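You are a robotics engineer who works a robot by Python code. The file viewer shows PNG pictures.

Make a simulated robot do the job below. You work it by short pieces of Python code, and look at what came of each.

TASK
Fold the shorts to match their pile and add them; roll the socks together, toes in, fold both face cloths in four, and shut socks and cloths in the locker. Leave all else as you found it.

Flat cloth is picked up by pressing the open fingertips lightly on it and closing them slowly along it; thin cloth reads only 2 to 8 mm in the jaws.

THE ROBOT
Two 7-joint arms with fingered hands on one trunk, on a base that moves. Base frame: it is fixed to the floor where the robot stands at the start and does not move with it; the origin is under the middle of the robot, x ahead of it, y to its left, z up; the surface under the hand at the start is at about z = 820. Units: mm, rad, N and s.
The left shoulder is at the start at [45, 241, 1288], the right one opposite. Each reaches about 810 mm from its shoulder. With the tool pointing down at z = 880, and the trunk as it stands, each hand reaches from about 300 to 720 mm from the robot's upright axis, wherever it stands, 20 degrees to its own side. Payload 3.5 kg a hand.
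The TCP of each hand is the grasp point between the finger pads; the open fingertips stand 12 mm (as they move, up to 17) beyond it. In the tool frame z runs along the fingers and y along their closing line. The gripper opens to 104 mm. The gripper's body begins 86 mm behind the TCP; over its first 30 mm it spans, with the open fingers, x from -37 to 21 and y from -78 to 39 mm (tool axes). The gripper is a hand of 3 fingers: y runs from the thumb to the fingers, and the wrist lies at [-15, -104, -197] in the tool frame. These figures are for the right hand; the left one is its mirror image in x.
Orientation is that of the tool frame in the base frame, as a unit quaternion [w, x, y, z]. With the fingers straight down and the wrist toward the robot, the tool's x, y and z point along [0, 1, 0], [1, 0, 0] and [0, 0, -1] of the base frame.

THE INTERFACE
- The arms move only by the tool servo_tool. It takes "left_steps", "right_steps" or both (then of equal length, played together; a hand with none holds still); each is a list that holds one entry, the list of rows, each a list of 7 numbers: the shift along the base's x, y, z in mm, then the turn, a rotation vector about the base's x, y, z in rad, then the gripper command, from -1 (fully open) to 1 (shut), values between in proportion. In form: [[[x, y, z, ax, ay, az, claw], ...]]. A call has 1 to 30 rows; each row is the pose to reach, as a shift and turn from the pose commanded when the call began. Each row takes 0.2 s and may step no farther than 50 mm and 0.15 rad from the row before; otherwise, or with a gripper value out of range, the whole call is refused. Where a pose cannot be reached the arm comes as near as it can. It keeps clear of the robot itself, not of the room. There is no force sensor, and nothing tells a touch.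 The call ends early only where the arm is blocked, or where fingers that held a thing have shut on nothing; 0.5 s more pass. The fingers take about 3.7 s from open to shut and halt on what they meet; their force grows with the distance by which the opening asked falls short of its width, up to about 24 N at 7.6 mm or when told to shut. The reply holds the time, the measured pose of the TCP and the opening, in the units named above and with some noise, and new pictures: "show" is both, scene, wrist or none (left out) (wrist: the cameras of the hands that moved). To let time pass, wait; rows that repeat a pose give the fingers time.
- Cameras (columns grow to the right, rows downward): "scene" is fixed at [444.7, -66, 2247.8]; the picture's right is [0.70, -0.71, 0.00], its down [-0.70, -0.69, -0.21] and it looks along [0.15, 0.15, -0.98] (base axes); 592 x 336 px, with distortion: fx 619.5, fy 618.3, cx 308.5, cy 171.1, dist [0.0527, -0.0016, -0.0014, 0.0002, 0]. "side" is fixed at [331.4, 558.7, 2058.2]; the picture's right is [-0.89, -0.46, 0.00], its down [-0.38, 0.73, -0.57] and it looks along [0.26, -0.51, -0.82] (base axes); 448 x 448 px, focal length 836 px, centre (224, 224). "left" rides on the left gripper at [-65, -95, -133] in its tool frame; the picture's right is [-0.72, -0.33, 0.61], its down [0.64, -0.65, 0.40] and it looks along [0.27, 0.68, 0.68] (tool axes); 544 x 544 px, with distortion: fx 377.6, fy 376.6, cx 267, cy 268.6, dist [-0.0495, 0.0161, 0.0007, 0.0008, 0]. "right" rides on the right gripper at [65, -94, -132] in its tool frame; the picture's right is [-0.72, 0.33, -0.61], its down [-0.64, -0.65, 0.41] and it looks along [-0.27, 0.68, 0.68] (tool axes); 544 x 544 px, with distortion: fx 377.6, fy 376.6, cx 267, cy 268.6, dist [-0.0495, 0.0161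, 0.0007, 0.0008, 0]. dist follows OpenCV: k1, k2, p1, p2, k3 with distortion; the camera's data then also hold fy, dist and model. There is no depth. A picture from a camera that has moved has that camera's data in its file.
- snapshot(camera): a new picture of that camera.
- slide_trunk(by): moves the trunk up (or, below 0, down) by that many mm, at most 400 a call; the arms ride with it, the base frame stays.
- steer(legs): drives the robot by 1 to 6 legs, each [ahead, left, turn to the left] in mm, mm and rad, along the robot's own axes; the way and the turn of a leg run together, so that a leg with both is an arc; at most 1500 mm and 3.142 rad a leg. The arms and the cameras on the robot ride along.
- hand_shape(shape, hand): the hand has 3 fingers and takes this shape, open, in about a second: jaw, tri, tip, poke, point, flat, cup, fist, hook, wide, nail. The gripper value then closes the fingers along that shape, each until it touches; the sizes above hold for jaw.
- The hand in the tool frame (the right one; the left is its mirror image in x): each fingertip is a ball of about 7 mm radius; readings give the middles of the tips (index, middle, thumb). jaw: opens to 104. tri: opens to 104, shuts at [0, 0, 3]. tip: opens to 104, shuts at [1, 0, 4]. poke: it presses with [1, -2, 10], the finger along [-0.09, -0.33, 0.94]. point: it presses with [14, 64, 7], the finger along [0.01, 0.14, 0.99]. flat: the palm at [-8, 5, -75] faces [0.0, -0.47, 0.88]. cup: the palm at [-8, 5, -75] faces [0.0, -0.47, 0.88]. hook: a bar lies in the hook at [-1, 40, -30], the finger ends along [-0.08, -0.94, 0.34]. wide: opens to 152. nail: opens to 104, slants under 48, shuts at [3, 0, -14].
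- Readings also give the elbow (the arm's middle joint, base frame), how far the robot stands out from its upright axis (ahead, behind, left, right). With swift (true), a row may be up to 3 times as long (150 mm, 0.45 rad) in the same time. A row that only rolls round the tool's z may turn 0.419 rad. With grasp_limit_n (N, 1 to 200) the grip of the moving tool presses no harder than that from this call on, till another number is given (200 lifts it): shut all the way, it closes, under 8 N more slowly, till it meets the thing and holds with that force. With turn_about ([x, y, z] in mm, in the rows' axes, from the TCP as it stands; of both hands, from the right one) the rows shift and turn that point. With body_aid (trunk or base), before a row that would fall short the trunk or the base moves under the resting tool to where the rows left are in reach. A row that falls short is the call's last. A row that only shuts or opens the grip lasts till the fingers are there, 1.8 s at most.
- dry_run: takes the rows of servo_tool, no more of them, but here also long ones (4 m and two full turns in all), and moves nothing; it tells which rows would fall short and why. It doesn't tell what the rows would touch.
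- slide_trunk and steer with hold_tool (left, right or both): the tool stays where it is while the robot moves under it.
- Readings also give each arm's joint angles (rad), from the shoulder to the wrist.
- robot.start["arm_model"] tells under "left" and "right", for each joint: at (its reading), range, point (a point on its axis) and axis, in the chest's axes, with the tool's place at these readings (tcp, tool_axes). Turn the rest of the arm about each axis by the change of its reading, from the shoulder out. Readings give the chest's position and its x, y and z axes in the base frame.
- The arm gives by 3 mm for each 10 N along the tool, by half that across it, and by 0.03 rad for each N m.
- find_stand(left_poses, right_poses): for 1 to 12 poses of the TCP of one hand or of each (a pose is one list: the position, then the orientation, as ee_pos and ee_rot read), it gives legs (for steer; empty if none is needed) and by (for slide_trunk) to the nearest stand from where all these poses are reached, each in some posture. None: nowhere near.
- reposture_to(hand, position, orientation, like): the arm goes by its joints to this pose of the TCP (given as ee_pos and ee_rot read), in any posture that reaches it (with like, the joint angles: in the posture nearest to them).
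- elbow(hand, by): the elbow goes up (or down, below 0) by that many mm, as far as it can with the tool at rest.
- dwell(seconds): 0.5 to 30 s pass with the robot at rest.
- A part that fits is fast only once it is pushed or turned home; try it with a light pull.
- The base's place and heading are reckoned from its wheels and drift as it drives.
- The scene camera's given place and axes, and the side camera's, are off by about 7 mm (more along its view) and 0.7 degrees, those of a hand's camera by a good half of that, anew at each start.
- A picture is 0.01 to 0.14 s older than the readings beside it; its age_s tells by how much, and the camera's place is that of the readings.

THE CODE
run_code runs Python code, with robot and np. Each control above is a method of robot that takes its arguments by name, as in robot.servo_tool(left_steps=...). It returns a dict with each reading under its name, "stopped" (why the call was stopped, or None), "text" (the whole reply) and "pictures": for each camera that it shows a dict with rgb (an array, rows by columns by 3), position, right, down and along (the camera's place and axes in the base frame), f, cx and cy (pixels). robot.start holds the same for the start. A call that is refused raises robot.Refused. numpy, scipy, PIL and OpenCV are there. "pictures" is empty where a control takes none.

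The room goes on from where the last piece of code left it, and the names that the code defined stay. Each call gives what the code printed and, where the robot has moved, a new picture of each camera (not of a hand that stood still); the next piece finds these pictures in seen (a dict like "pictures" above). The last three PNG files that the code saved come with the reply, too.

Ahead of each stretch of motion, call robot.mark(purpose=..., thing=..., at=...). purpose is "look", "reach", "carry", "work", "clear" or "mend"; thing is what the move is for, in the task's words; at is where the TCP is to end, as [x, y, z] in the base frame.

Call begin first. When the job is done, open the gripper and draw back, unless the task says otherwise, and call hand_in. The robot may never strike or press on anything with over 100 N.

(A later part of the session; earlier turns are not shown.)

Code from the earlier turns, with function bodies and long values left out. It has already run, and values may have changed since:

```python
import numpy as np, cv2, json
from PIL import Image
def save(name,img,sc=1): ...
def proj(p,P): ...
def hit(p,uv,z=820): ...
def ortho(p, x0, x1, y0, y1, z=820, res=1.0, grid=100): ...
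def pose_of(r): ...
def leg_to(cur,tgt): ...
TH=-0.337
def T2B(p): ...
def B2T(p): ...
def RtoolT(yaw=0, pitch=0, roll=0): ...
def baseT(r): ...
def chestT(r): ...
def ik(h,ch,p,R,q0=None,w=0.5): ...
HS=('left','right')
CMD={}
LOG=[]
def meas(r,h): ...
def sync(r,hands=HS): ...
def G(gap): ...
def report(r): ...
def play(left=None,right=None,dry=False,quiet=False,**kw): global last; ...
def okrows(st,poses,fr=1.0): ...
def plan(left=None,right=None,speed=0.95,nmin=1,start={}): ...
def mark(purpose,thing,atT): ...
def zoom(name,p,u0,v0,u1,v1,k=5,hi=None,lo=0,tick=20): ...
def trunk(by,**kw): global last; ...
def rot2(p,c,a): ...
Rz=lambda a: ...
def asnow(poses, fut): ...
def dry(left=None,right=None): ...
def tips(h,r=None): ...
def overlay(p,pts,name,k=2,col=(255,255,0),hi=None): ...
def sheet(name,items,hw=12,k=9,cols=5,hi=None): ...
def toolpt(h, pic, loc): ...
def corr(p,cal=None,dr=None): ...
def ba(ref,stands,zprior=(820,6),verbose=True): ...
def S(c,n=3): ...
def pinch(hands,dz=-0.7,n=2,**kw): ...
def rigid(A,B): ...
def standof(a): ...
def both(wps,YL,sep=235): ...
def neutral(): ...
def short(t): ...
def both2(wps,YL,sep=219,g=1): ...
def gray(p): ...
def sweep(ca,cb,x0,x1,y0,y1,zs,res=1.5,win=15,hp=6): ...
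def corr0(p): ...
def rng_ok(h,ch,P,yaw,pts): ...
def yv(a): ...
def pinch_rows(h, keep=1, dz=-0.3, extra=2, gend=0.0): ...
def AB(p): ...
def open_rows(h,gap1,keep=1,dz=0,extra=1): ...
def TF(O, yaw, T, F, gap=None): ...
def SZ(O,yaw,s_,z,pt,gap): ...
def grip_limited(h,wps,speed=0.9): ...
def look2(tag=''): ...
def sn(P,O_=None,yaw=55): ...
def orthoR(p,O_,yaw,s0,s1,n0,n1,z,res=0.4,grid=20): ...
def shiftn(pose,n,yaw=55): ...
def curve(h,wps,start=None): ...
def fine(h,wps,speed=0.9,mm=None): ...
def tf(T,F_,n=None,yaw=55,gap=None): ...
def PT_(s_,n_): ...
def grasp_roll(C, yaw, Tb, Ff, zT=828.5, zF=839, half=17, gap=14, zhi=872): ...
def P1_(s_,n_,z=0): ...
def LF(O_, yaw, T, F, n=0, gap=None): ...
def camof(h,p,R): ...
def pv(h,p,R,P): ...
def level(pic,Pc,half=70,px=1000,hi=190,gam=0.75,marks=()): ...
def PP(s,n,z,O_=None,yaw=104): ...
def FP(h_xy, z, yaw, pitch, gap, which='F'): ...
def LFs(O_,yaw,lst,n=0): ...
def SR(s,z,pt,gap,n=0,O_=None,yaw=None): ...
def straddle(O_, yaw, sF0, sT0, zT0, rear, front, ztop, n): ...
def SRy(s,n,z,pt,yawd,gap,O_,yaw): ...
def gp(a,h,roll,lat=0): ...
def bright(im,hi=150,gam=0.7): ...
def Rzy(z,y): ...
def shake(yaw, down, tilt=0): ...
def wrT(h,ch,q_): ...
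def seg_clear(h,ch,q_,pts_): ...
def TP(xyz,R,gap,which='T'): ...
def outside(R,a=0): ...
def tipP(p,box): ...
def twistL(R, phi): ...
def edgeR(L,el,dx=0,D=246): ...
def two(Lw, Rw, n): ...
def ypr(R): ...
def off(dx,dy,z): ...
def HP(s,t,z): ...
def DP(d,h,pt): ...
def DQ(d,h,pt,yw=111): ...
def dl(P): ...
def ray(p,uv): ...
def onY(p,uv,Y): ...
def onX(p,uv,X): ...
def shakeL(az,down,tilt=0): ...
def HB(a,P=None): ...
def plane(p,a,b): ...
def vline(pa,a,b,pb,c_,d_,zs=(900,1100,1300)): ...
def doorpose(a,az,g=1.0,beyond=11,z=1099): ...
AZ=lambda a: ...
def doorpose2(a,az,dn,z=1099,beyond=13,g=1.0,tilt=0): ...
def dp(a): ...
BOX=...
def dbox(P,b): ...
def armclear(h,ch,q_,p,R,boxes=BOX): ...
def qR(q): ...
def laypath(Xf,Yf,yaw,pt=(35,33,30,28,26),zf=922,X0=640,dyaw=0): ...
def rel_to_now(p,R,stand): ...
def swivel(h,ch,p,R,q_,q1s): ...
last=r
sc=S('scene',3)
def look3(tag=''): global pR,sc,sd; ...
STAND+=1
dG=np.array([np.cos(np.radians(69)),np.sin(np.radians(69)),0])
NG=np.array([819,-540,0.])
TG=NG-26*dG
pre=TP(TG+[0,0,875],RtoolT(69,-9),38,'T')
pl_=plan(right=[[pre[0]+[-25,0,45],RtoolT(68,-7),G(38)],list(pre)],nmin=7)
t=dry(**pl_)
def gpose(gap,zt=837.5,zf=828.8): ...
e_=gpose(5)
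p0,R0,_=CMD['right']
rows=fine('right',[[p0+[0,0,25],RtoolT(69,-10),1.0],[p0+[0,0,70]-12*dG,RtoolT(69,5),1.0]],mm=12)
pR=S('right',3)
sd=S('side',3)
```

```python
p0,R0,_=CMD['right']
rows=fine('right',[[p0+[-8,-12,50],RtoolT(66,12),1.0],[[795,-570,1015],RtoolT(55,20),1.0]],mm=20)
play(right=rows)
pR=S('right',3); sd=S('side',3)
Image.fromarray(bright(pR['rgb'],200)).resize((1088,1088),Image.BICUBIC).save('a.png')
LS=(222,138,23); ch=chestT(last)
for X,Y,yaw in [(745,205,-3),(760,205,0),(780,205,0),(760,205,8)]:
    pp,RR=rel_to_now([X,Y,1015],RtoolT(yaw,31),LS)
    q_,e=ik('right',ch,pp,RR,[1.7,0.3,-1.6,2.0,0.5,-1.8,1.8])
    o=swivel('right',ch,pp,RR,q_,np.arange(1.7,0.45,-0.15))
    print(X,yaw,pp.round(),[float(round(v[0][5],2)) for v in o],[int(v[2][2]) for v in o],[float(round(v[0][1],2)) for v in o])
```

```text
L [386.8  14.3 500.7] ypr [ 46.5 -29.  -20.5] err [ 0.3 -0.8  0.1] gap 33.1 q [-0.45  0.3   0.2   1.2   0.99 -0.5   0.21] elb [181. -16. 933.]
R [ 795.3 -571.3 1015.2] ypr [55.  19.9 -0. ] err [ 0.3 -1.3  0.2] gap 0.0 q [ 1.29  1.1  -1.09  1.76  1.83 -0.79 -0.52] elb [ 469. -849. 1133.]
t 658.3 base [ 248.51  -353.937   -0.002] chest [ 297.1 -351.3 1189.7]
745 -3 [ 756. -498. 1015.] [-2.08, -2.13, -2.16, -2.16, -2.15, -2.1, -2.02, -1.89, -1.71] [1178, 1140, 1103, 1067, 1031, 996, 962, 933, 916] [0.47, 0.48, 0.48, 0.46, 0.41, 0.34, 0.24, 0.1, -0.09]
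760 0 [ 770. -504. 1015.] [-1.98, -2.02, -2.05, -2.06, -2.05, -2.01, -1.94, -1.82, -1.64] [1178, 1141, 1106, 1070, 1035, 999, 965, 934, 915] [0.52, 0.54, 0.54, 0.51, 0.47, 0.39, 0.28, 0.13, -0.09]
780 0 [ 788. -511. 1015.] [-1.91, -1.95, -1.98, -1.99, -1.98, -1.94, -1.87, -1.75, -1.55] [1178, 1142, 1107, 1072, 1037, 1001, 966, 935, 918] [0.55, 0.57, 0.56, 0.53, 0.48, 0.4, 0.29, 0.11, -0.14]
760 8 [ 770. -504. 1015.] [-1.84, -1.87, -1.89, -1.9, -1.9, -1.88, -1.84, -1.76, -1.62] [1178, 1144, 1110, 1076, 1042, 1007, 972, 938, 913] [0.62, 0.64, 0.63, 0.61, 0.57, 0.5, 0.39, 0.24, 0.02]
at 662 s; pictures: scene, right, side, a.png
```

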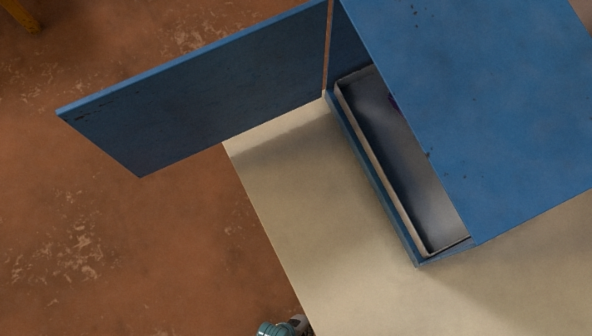

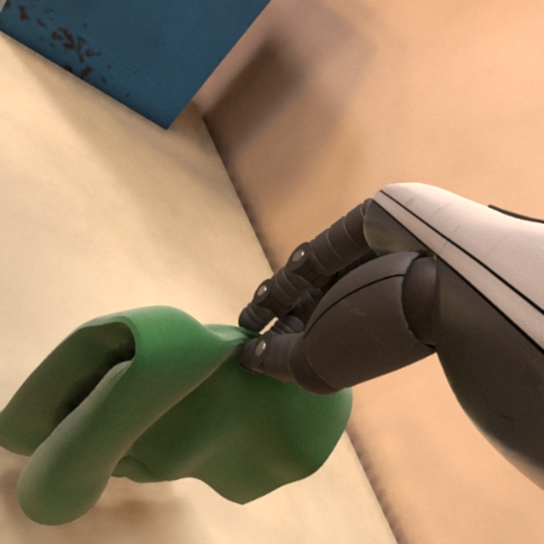

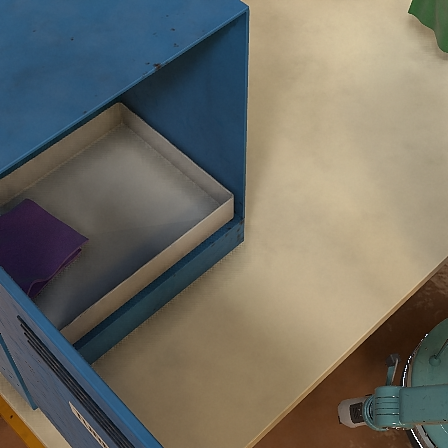

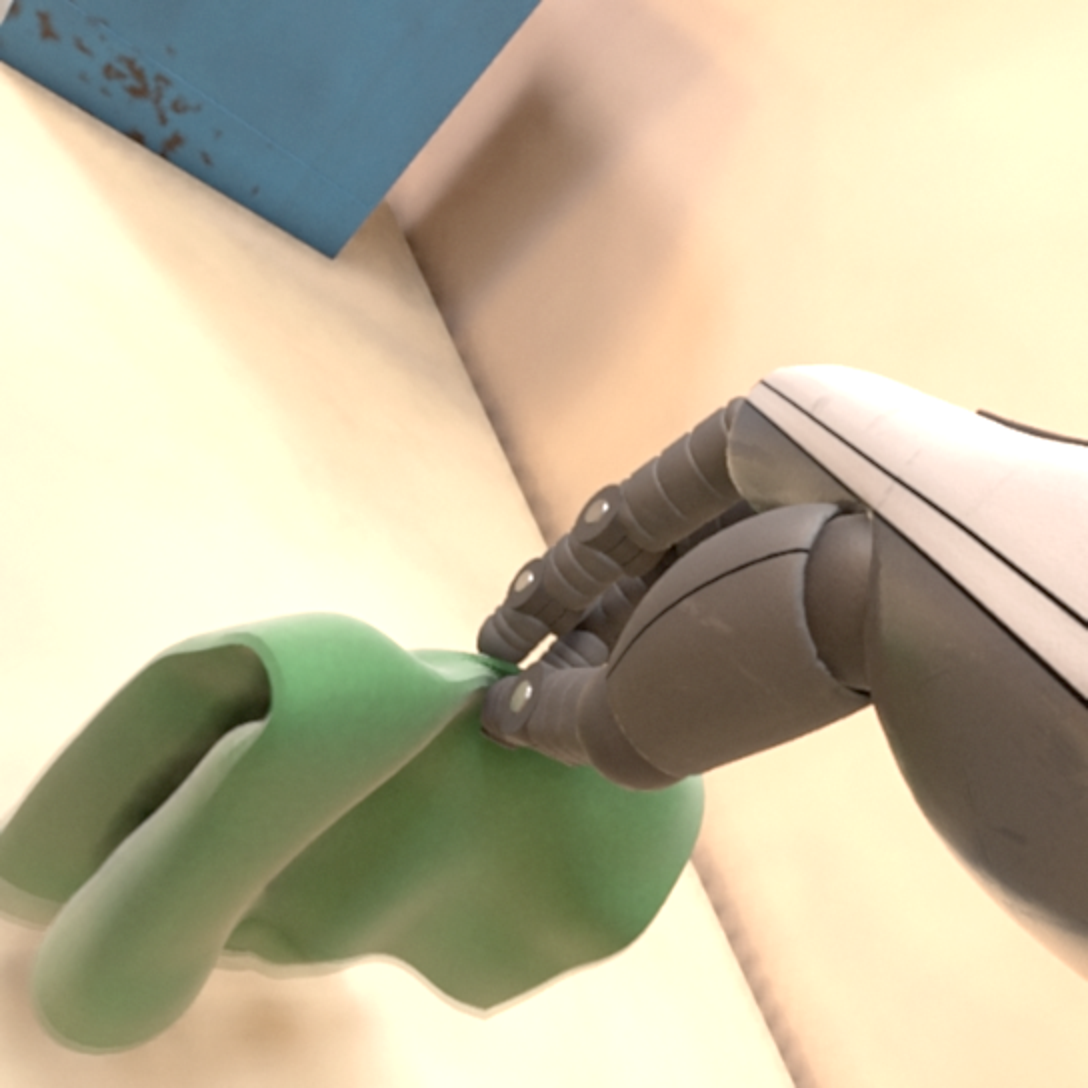

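```python
LS2=(172,138,23)
pE=np.array([752,208,1012.]); RE=RtoolT(0,31)
pp,RR=rel_to_now(pE,RE,LS2); print(pp.round(),ypr(RR))
q_,e=ik('right',ch,pp,RR,[1.7,0.3,-1.6,2.0,0.5,-1.8,1.8])
o=swivel('right',ch,pp,RR,q_,np.arange(1.7,0.45,-0.15)); print([float(round(v[0][5],2)) for v in o],[int(v[2][2]) for v in o],[float(round(v[0][1],2)) for v in o])
def arcpath(a,b,n=11):
    a=np.array([a[0],a[1],np.radians(a[2])]); b=np.array([b[0],b[1],np.radians(b[2])]); lg=leg_to(a,b); out=[]
    for s in np.linspace(0,1,n):
        th=lg[2]*s; v=np.array(lg[:2])*s
        if abs(th)>1e-6: v=np.array([[np.sin(th),-(1-np.cos(th))],[1-np.cos(th),np.sin(th)]])/th@v
        c_,s_=np.cos(a[2]),np.sin(a[2]); out.append([a[0]+c_*v[0]-s_*v[1],a[1]+s_*v[0]+c_*v[1],a[2]+th])
    return np.array(out)
b0=baseT(last); ab=pp[:2]-b0[:2]
for tgt in [(42,138,23),(10,138,23)]:
    P_=arcpath((b0[0],b0[1],0),tgt)
    print(tgt,[(int(x+np.cos(h)*ab[0]-np.sin(h)*ab[1]),int(y+np.sin(h)*ab[0]+np.cos(h)*ab[1])) for x,y,h in P_])
pl_=plan(right=[[pp,RR,1.0]],nmin=14); print(dry(**pl_))
```

```text
[ 809. -517. 1012.] [-23.11459156  31.           0.        ]
[-1.83, -1.87, -1.9, -1.91, -1.9, -1.86, -1.8, -1.67, -1.43] [1178, 1143, 1108, 1073, 1038, 1002, 966, 935, 923] [0.56, 0.58, 0.57, 0.54, 0.49, 0.4, 0.28, 0.08, -0.23]
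(42, 138, 23) [(809, -517), (803, -442), (795, -367), (784, -292), (769, -219), (752, -145), (731, -73), (708, -1), (682, 68), (653, 138), (622, 206)]
(10, 138, 23) [(809, -517), (800, -441), (789, -366), (774, -291), (756, -217), (736, -144), (712, -71), (686, 0), (657, 70), (624, 139), (590, 206)]
every row is in reach
at 662 s; pictures: scene, side
```

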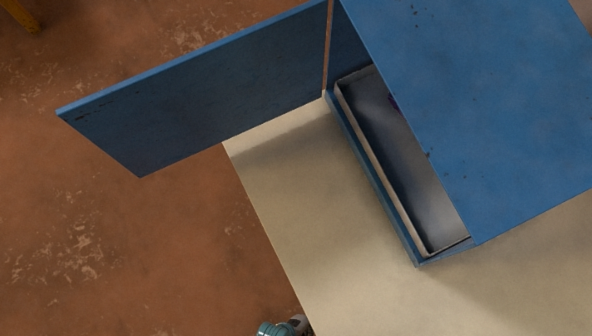

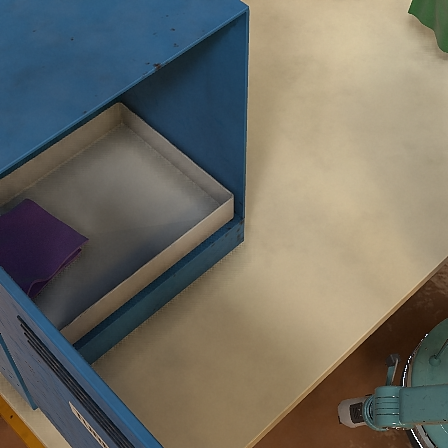

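```python
play(**pl_,quiet=True)
ez=B2T(last['right_elbow'])[2]
r=robot.elbow(hand='right',by=float(962-ez)); last=r; LOG.append(r); report(r)
assert B2T(r['right_elbow'])[2]<1010
def drive2(ways):
    global last,STAND
    cur=pose_of(last); legs=[]
    for (X,Y,hd) in ways:
        b=T2B([X,Y,0]); tg=[b[0],b[1],TH+np.radians(hd)]; legs.append(leg_to(cur,tg)); cur=tg
    g={h:CMD[h][2] for h in HS}
    r=robot.steer(legs=legs); last=r; LOG.append(r); sync(r); STAND+=1
    for h in HS: CMD[h][2]=g[h]
    report(r); return r
drive2([(35,-120,14),(42,138,23)])
look3()
```

```text
L [386.5  14.2 500.8] ypr [ 46.5 -29.  -20.5] err [-0.  -0.9  0.2] gap 33.1 q [-0.45  0.3   0.2   1.2   0.99 -0.5   0.21] elb [180. -17. 933.]
R [ 809.7 -518.9 1011.9] ypr [-23.1  31.   -0.1] err [ 0.3 -1.7 -0.1] gap 0.0 q [ 0.8   0.28 -0.74  2.08 -0.42 -1.79  0.91] elb [ 514. -656.  965.]
t 666.8 base [ 248.543 -354.031   -0.002] chest [ 297.  -351.5 1189.5]
L [ 23.1 517.7 500.6] ypr [ 69.9 -29.  -20.5] err [0. 0. 0.] gap 33.1 q [-0.45  0.3   0.2   1.2   0.99 -0.5   0.21] elb [-154.  407.  933.]
R [ 623.2  196.7 1011.8] ypr [ 0.3 31.  -0.1] err [0. 0. 0.] gap 0.0 q [ 0.8   0.28 -0.74  2.08 -0.42 -1.79  0.92] elb [406. -46. 966.]
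t 671.0 base [ 41.097 127.67    0.415] chest [  86.2  146.4 1189.4]
at 672 s; pictures: scene, right, left, side, a.png, b.png, c.png
```

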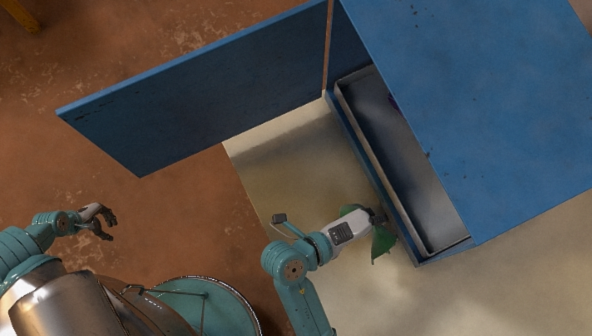

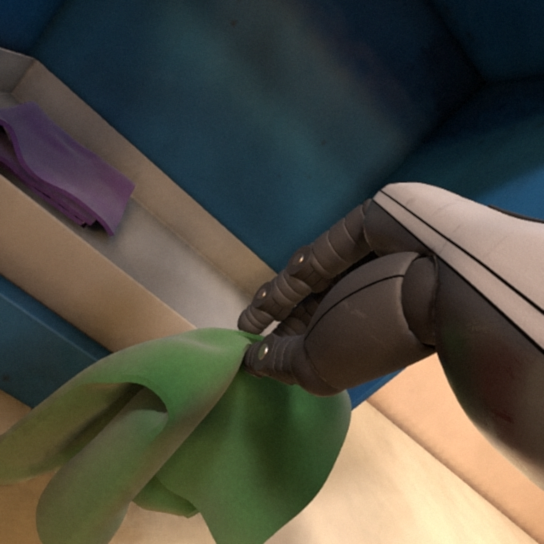

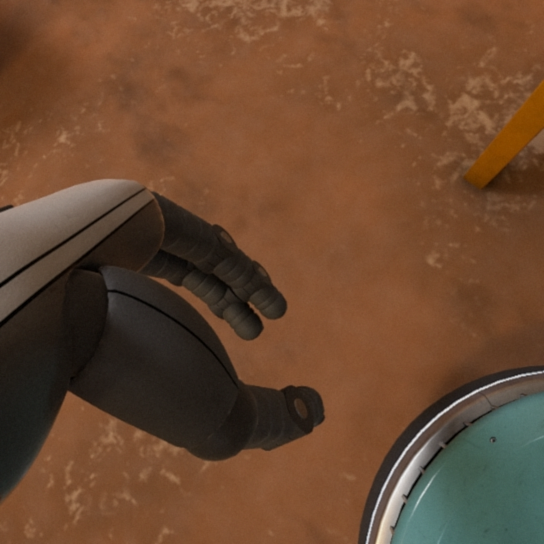

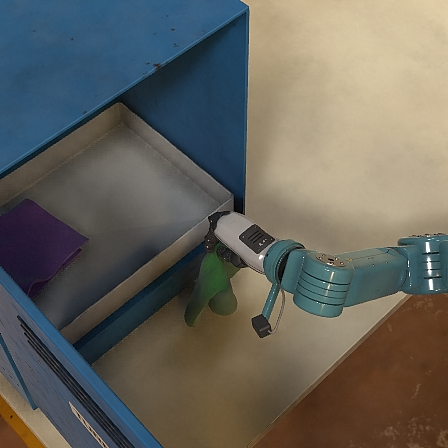

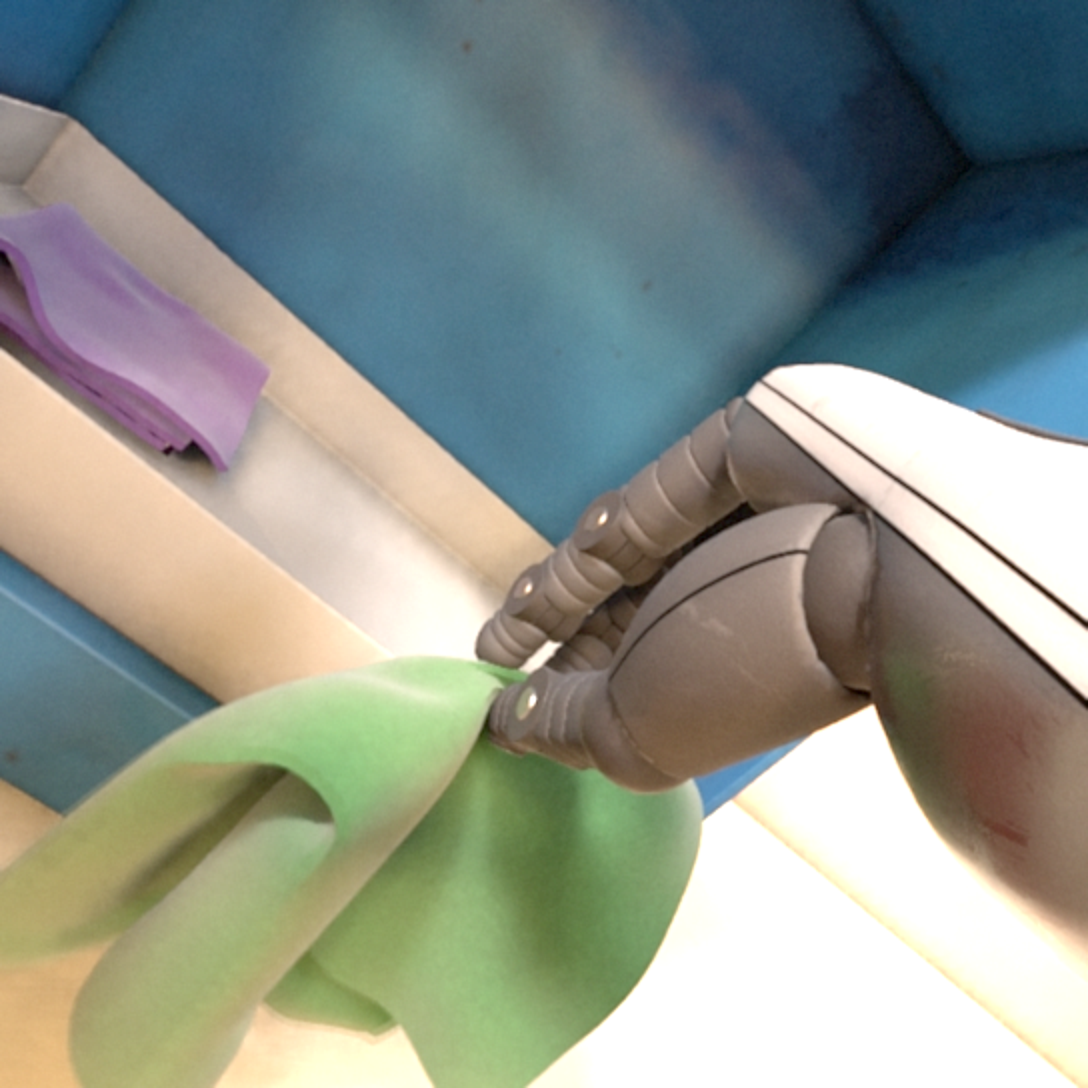

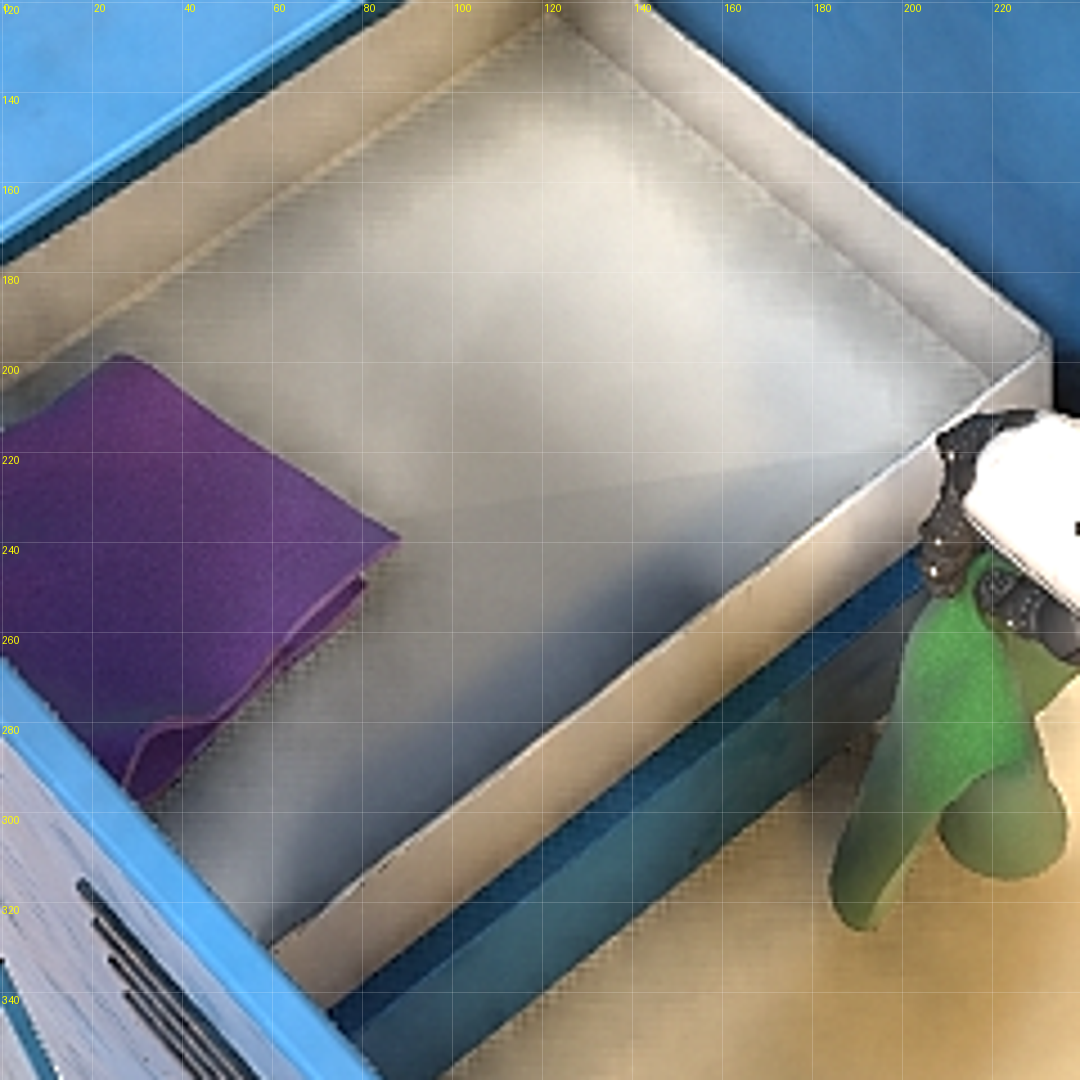

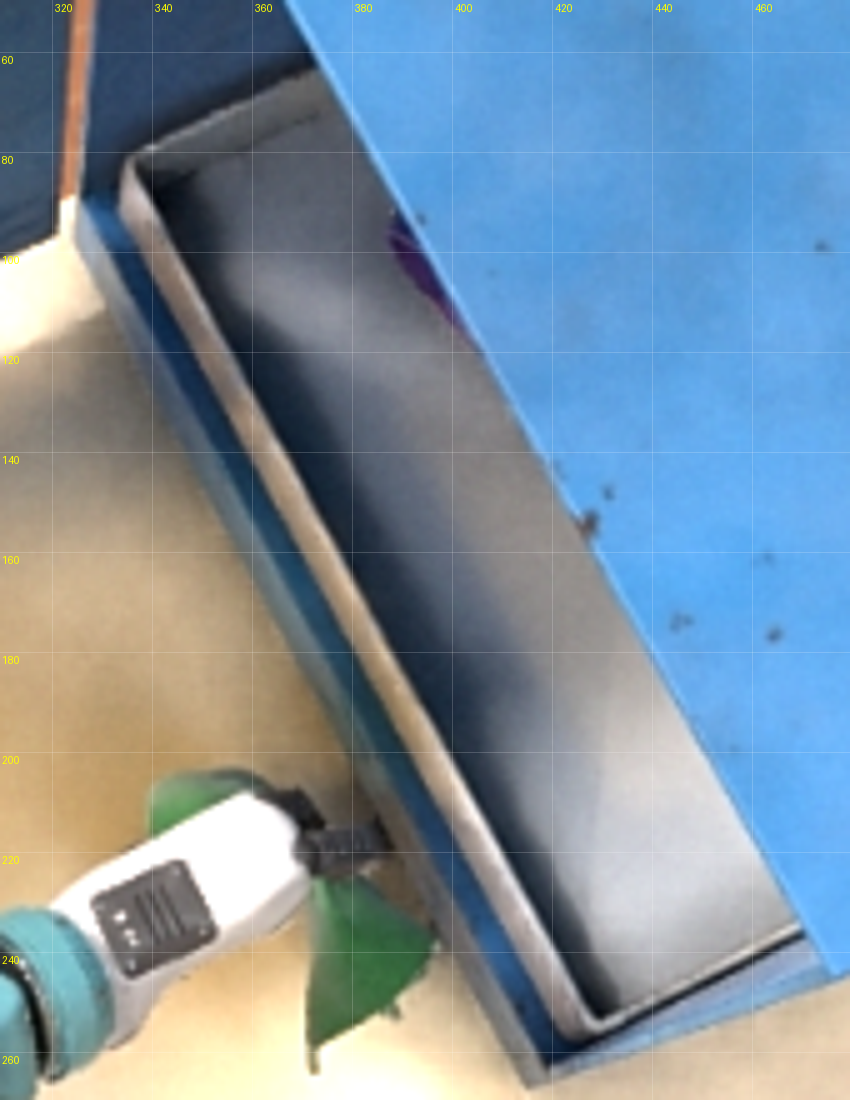

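```python
print('rim BL',hit(pR,(33,58),951).round(),'floor BL',hit(pR,(11,93),898).round(),'front rim',hit(pR,(2,175),951).round(),hit(pR,(194,327),951).round())
print('purple FR',hit(pR,(112,234),902).round(),'BR',hit(pR,(134,186),915).round())
print('locker back right top',onX(pR,(486,82),1008).round(), 'base BR',hit(pR,(352,411),821).round())
print('plinth bottom',hit(pR,(2,389),821).round(),hit(pR,(32,407),821).round())
for n,a,b in [('corner R',(372,264),None)]: print(hit(sc,(372,263),880).round(),hit(sc,(397,238),950).round())
print('TCP in scene',proj(sc,meas(last,'right')[0]).round(1),'side',proj(sd,meas(last,'right')[0]).round(1))
```

```text
rim BL [997. 518. 951.] floor BL [997. 516. 898.] front rim [712. 356. 951.] [712. 201. 951.]
purple FR [853. 298. 902.] BR [986. 329. 915.]
locker back right top [1008.   84. 1336.] base BR [1089. -257.  821.]
plinth bottom [701. 273. 821.] [702. 249. 821.]
[605. 103. 880.] [668. 126. 950.]
TCP in scene [365.2 212.7] side [210.5 262.2]
at 672 s; pictures: none, as the robot has not moved
```

```python
BOX['Rwall']=([701,80,821],[1012,87,1345]); BOX['rim']=([701,87,821],[714,530,951])
drive2([(170,138,23.6)])
look3(); print(armclear('right',chestT(last),np.array(last['right_joint angles']),*meas(last,'right')))
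zoom('b.png',sd,80,130,260,320,5.5,130); zoom('c.png',sc,350,130,490,280,6,130)
```

```text
L [150.  527.3 500.7] ypr [ 69.8 -29.1 -20.4] err [0. 0. 0.] gap 33.1 q [-0.45  0.3   0.2   1.2   0.99 -0.5   0.21] elb [-28. 417. 933.]
R [ 749.8  205.4 1011.5] ypr [ 0.2 31.  -0. ] err [0. 0. 0.] gap 0.0 q [ 0.8   0.28 -0.74  2.08 -0.42 -1.79  0.92] elb [532. -37. 966.]
t 673.9 base [164.824 137.748   0.408] chest [ 212.9  156.  1189.4]
([(66, 'thumb', 'rim'), (78, 'palm', 'Rwall')], array([533., -37., 965.]), array([ 559.,  190., 1127.]))
at 674 s; pictures: scene, right, left, side, a.png, b.png, c.png
```

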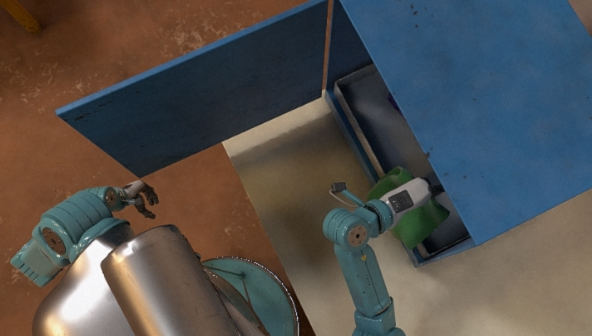

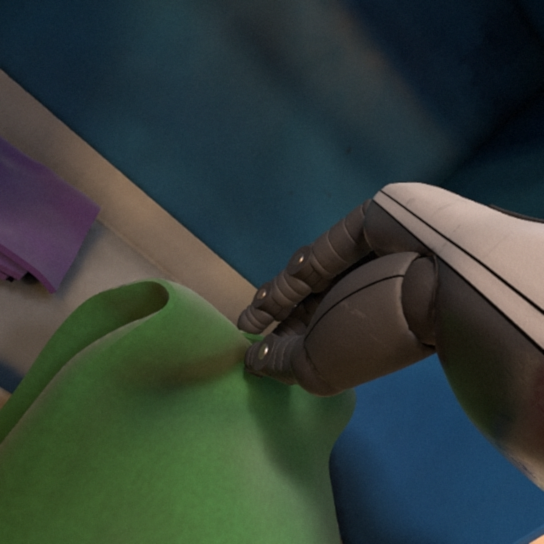

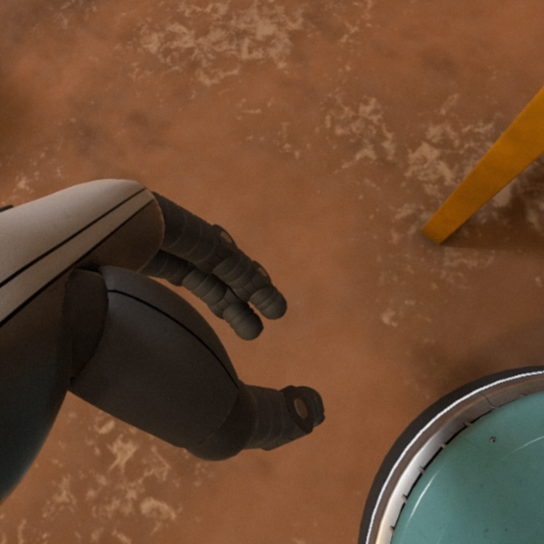

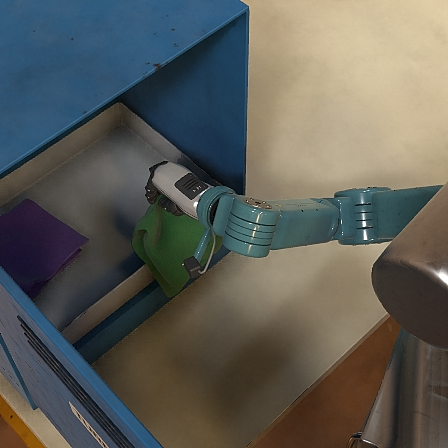

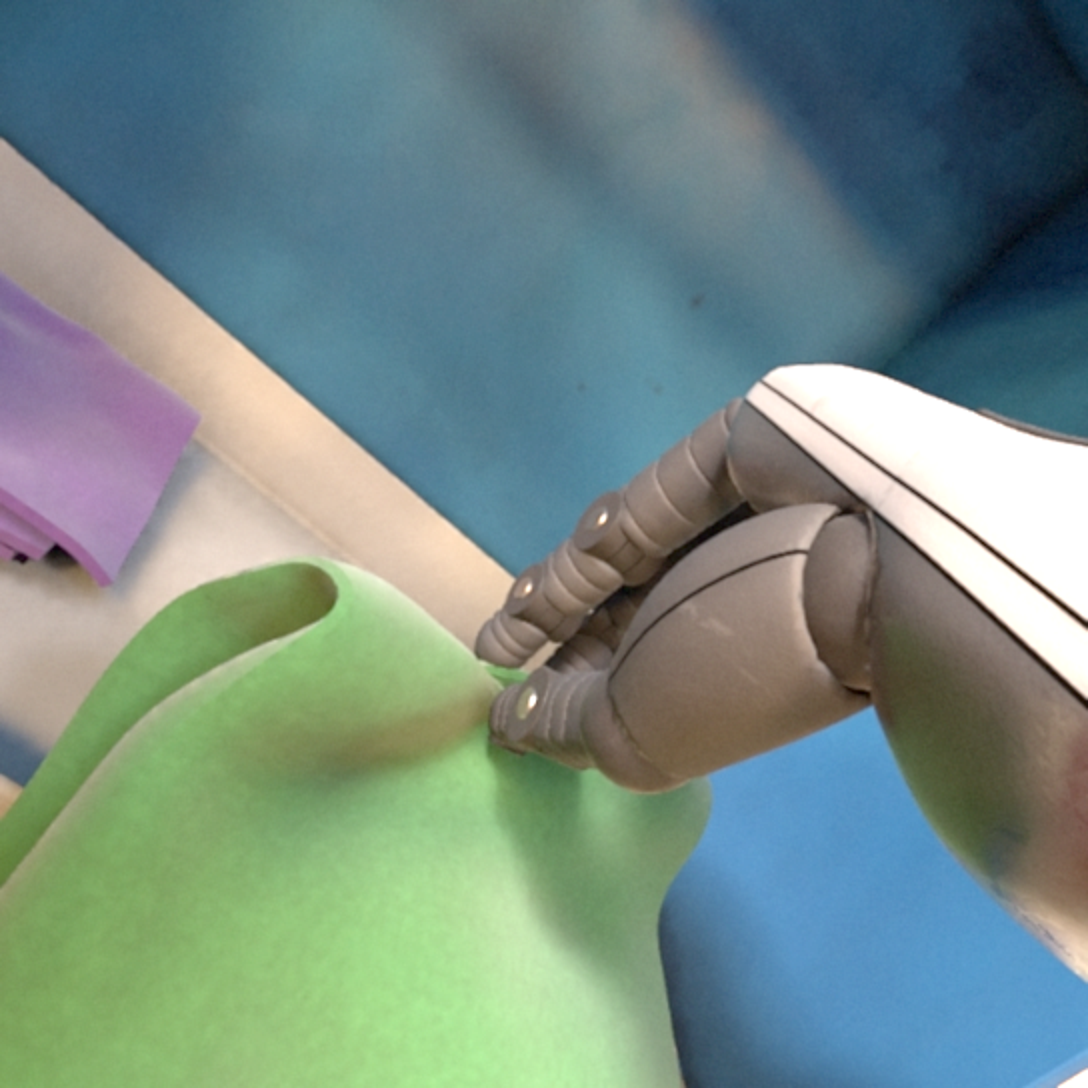

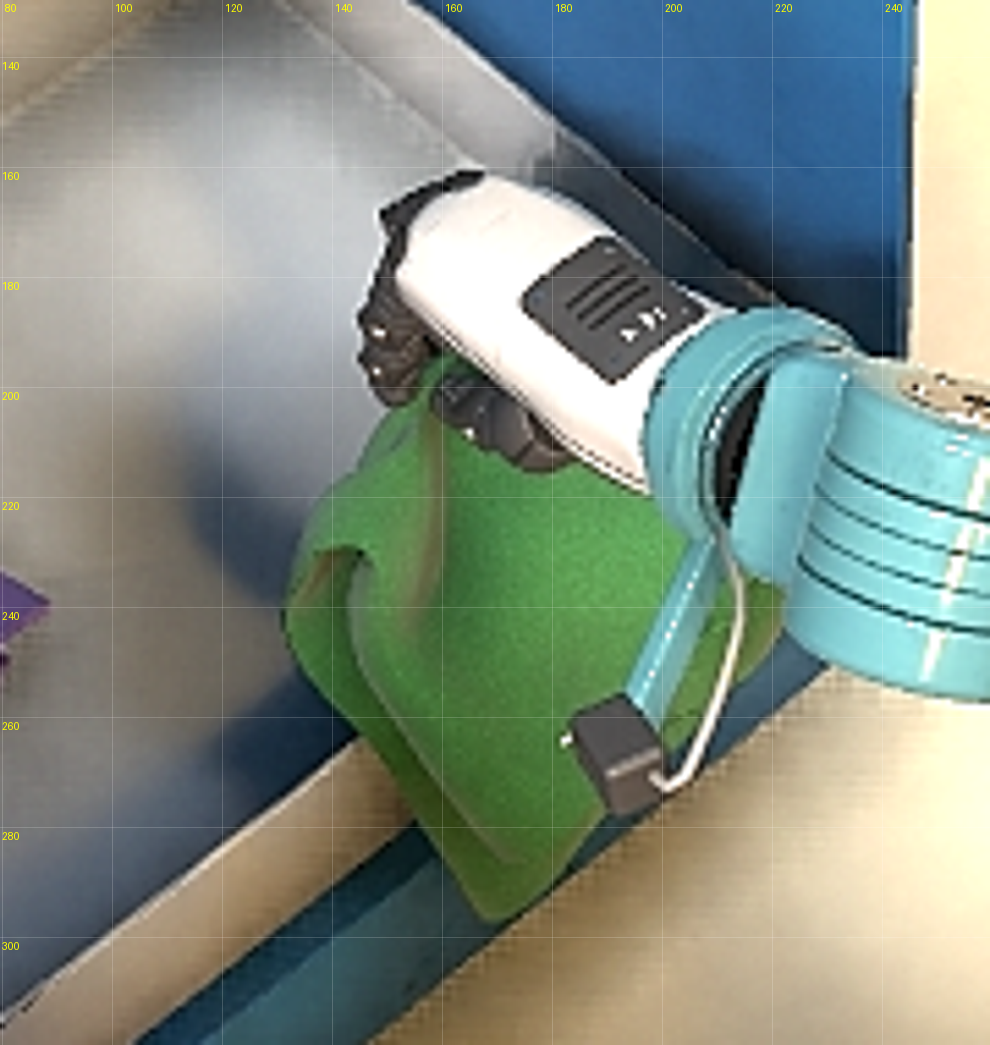

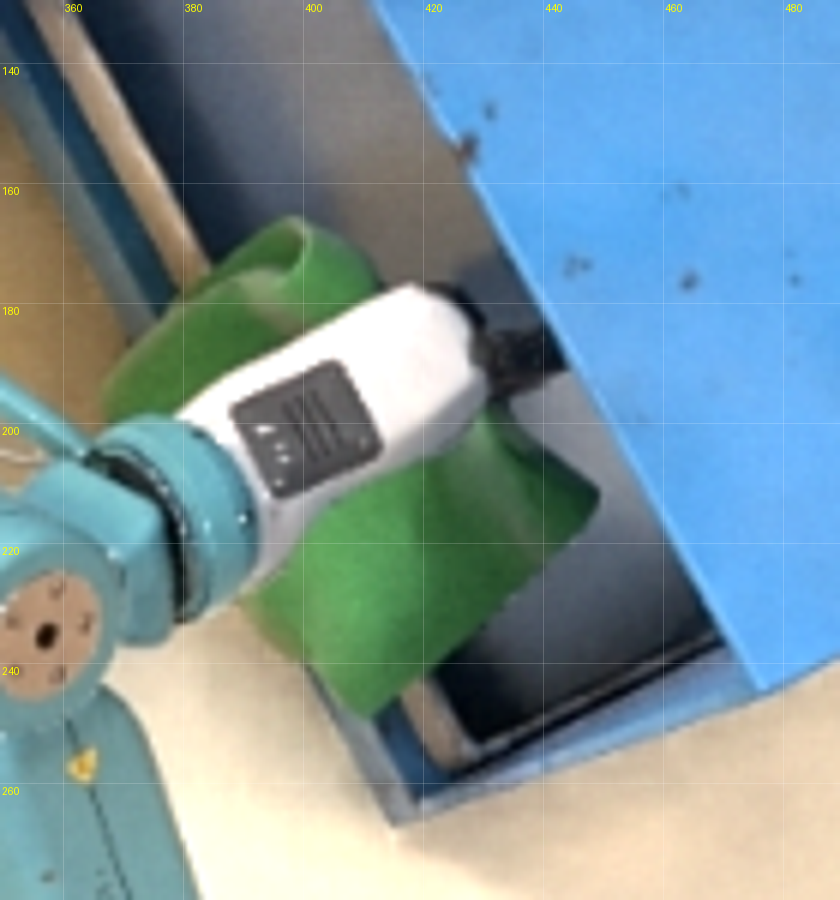

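```python
wps=[[[795,206,982],RtoolT(0,29),1.0],[[842,208,945],RtoolT(-1,27),1.0]]
rows=fine('right',wps,mm=16); t=dry(right=rows); assert 'short' not in t,t
play(right=rows)
cl=armclear('right',chestT(last),np.array(last['right_joint angles']),*meas(last,'right')); print(cl)
look3(); zoom('b.png',sd,60,110,260,300,5.5,130); zoom('c.png',sc,350,130,490,300,6,130)
```

```text
L [150.4 527.3 500.8] ypr [ 69.8 -29.  -20.5] err [0.4 0.  0.1] gap 33.1 q [-0.45  0.3   0.2   1.2   0.99 -0.5   0.21] elb [-28. 417. 933.]
R [842.  207.6 945.3] ypr [-1.1 27.   0.1] err [ 0.  -0.4  0.3] gap 0.0 q [ 0.82  0.27 -0.66  1.67 -0.33 -1.45  0.99] elb [539. -36. 972.]
t 676.3 base [165.362 137.725   0.408] chest [ 212.6  155.9 1189.4]
([(39, 'fore', 'Rwall'), (43, 'palm', 'rim')], array([539., -36., 972.]), array([ 659.,  195., 1073.]))
at 676 s; pictures: scene, right, side, a.png, b.png, c.png
```

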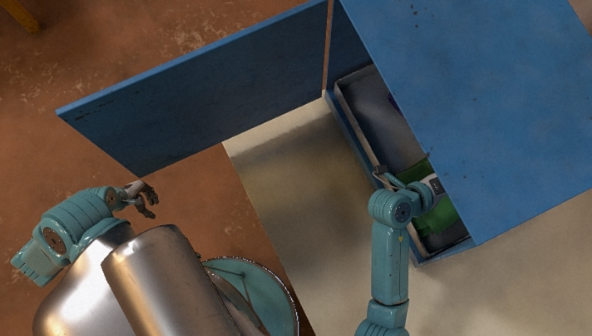

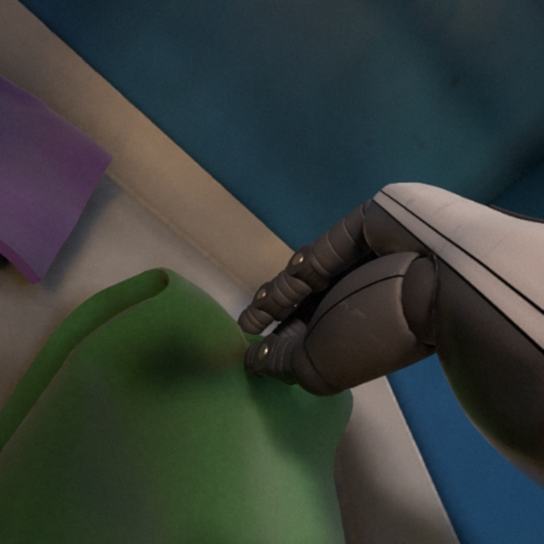

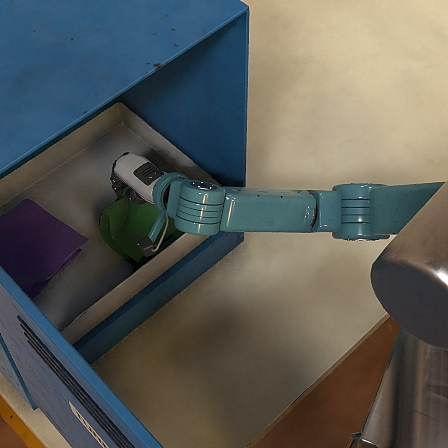

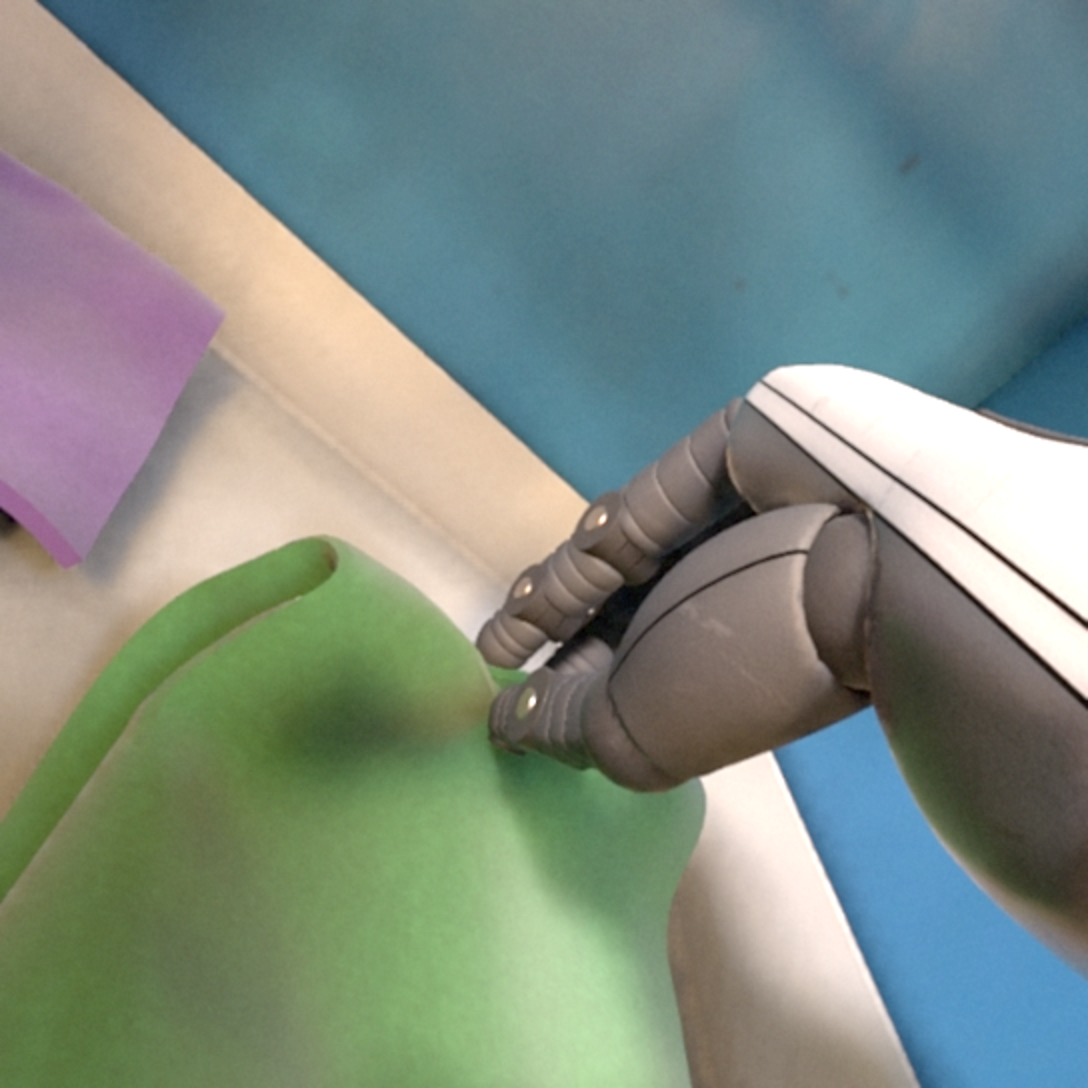

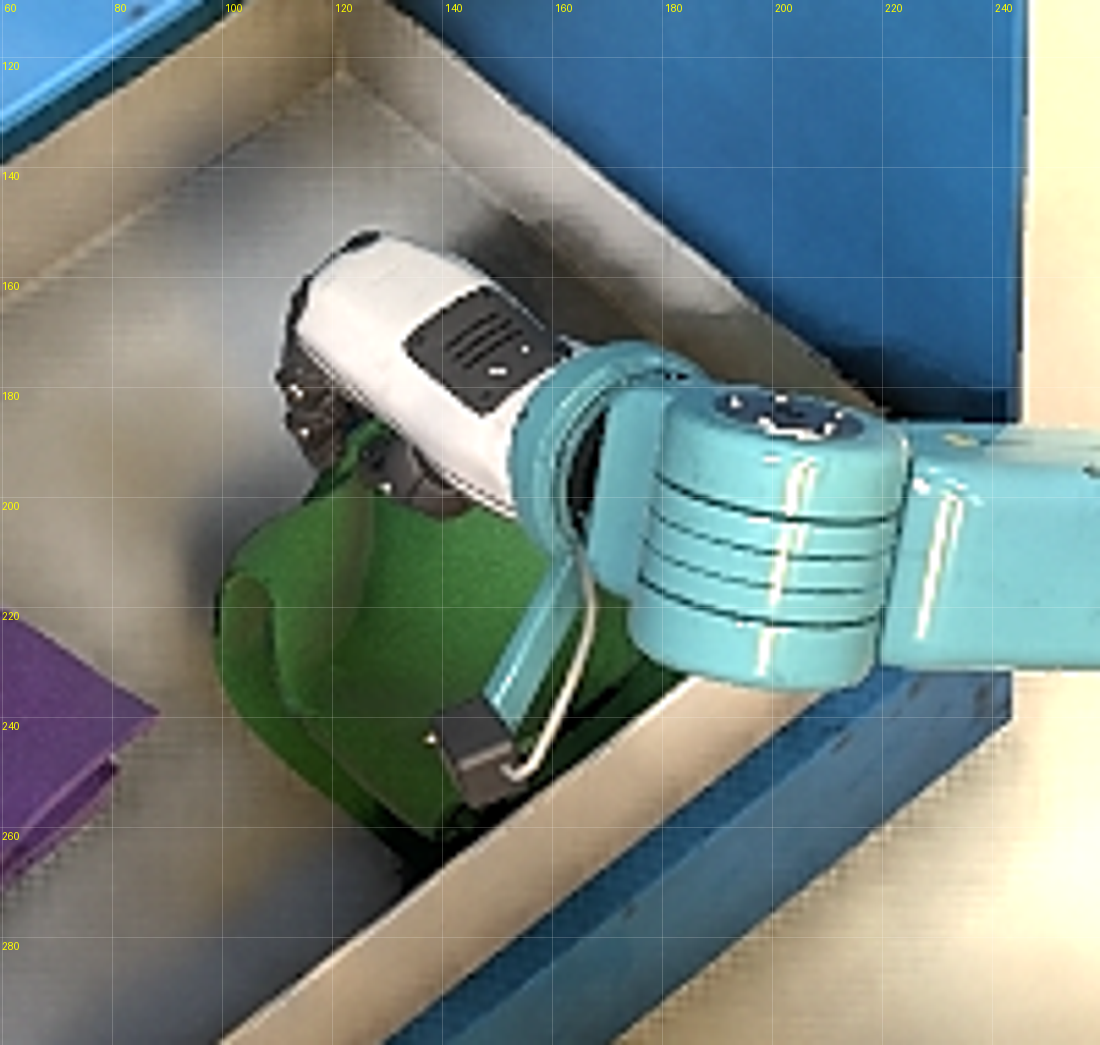

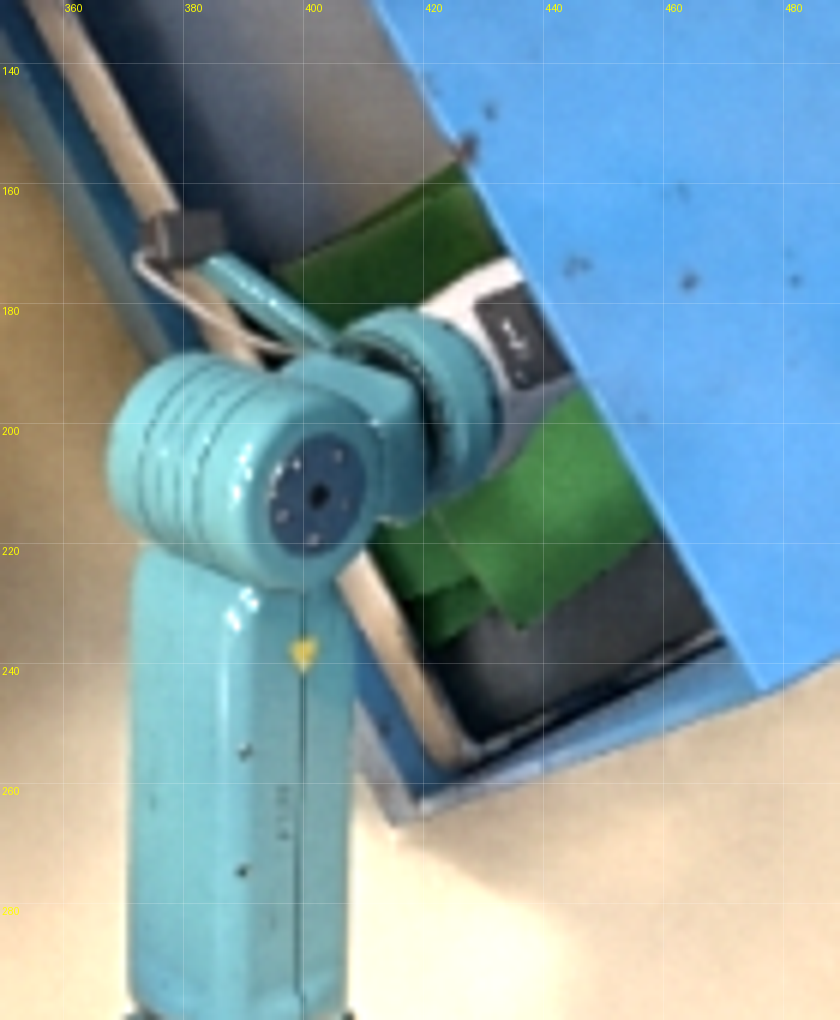

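```python
ch=chestT(last); q_=np.array(last['right_joint angles'])
for X,yaw in [(880,-3),(895,-4)]:
    p=np.array([X,210,922.]); R=RtoolT(yaw,26); qq,e=ik('right',ch,p,R,q_); print(X,*armclear('right',ch,qq,p,R))
wps=[[[868,209,930],RtoolT(-2,26),1.0],[[888,210,922],RtoolT(-3,26),1.0]]
rows=fine('right',wps,mm=12); t=dry(right=rows); assert 'short' not in t,t
play(right=rows)
cl=armclear('right',chestT(last),np.array(last['right_joint angles']),*meas(last,'right')); print(cl)
look3(); zoom('b.png',sd,60,110,260,300,5.5,130); zoom('c.png',sc,350,130,490,300,6,130)
```

```text
880 [(20, 'fore', 'Rwall'), (31, 'cam', 'rim')] [547. -20. 983.] [ 699.  204. 1054.]
895 [(13, 'fore', 'Rwall'), (40, 'cam', 'rim')] [553. -12. 990.] [ 714.  208. 1054.]
L [150.3 527.3 500.8] ypr [ 69.8 -29.  -20.5] err [0.3 0.  0.1] gap 33.1 q [-0.45  0.3   0.2   1.2   0.99 -0.5   0.21] elb [-28. 417. 933.]
R [886.6 210.2 923.6] ypr [-3.2 25.9  0.3] err [-1.4  0.2  1.6] gap 0.0 q [ 0.9   0.24 -0.66  1.41 -0.32 -1.31  1.04] elb [551. -19. 987.]
t 677.7 base [165.362 137.725   0.408] chest [ 212.2  155.8 1189.7]
([(15, 'fore', 'Rwall'), (36, 'cam', 'rim')], array([551., -18., 987.]), array([ 706.,  204., 1055.]))
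at 678 s; pictures: scene, right, side, a.png, b.png, c.png
```

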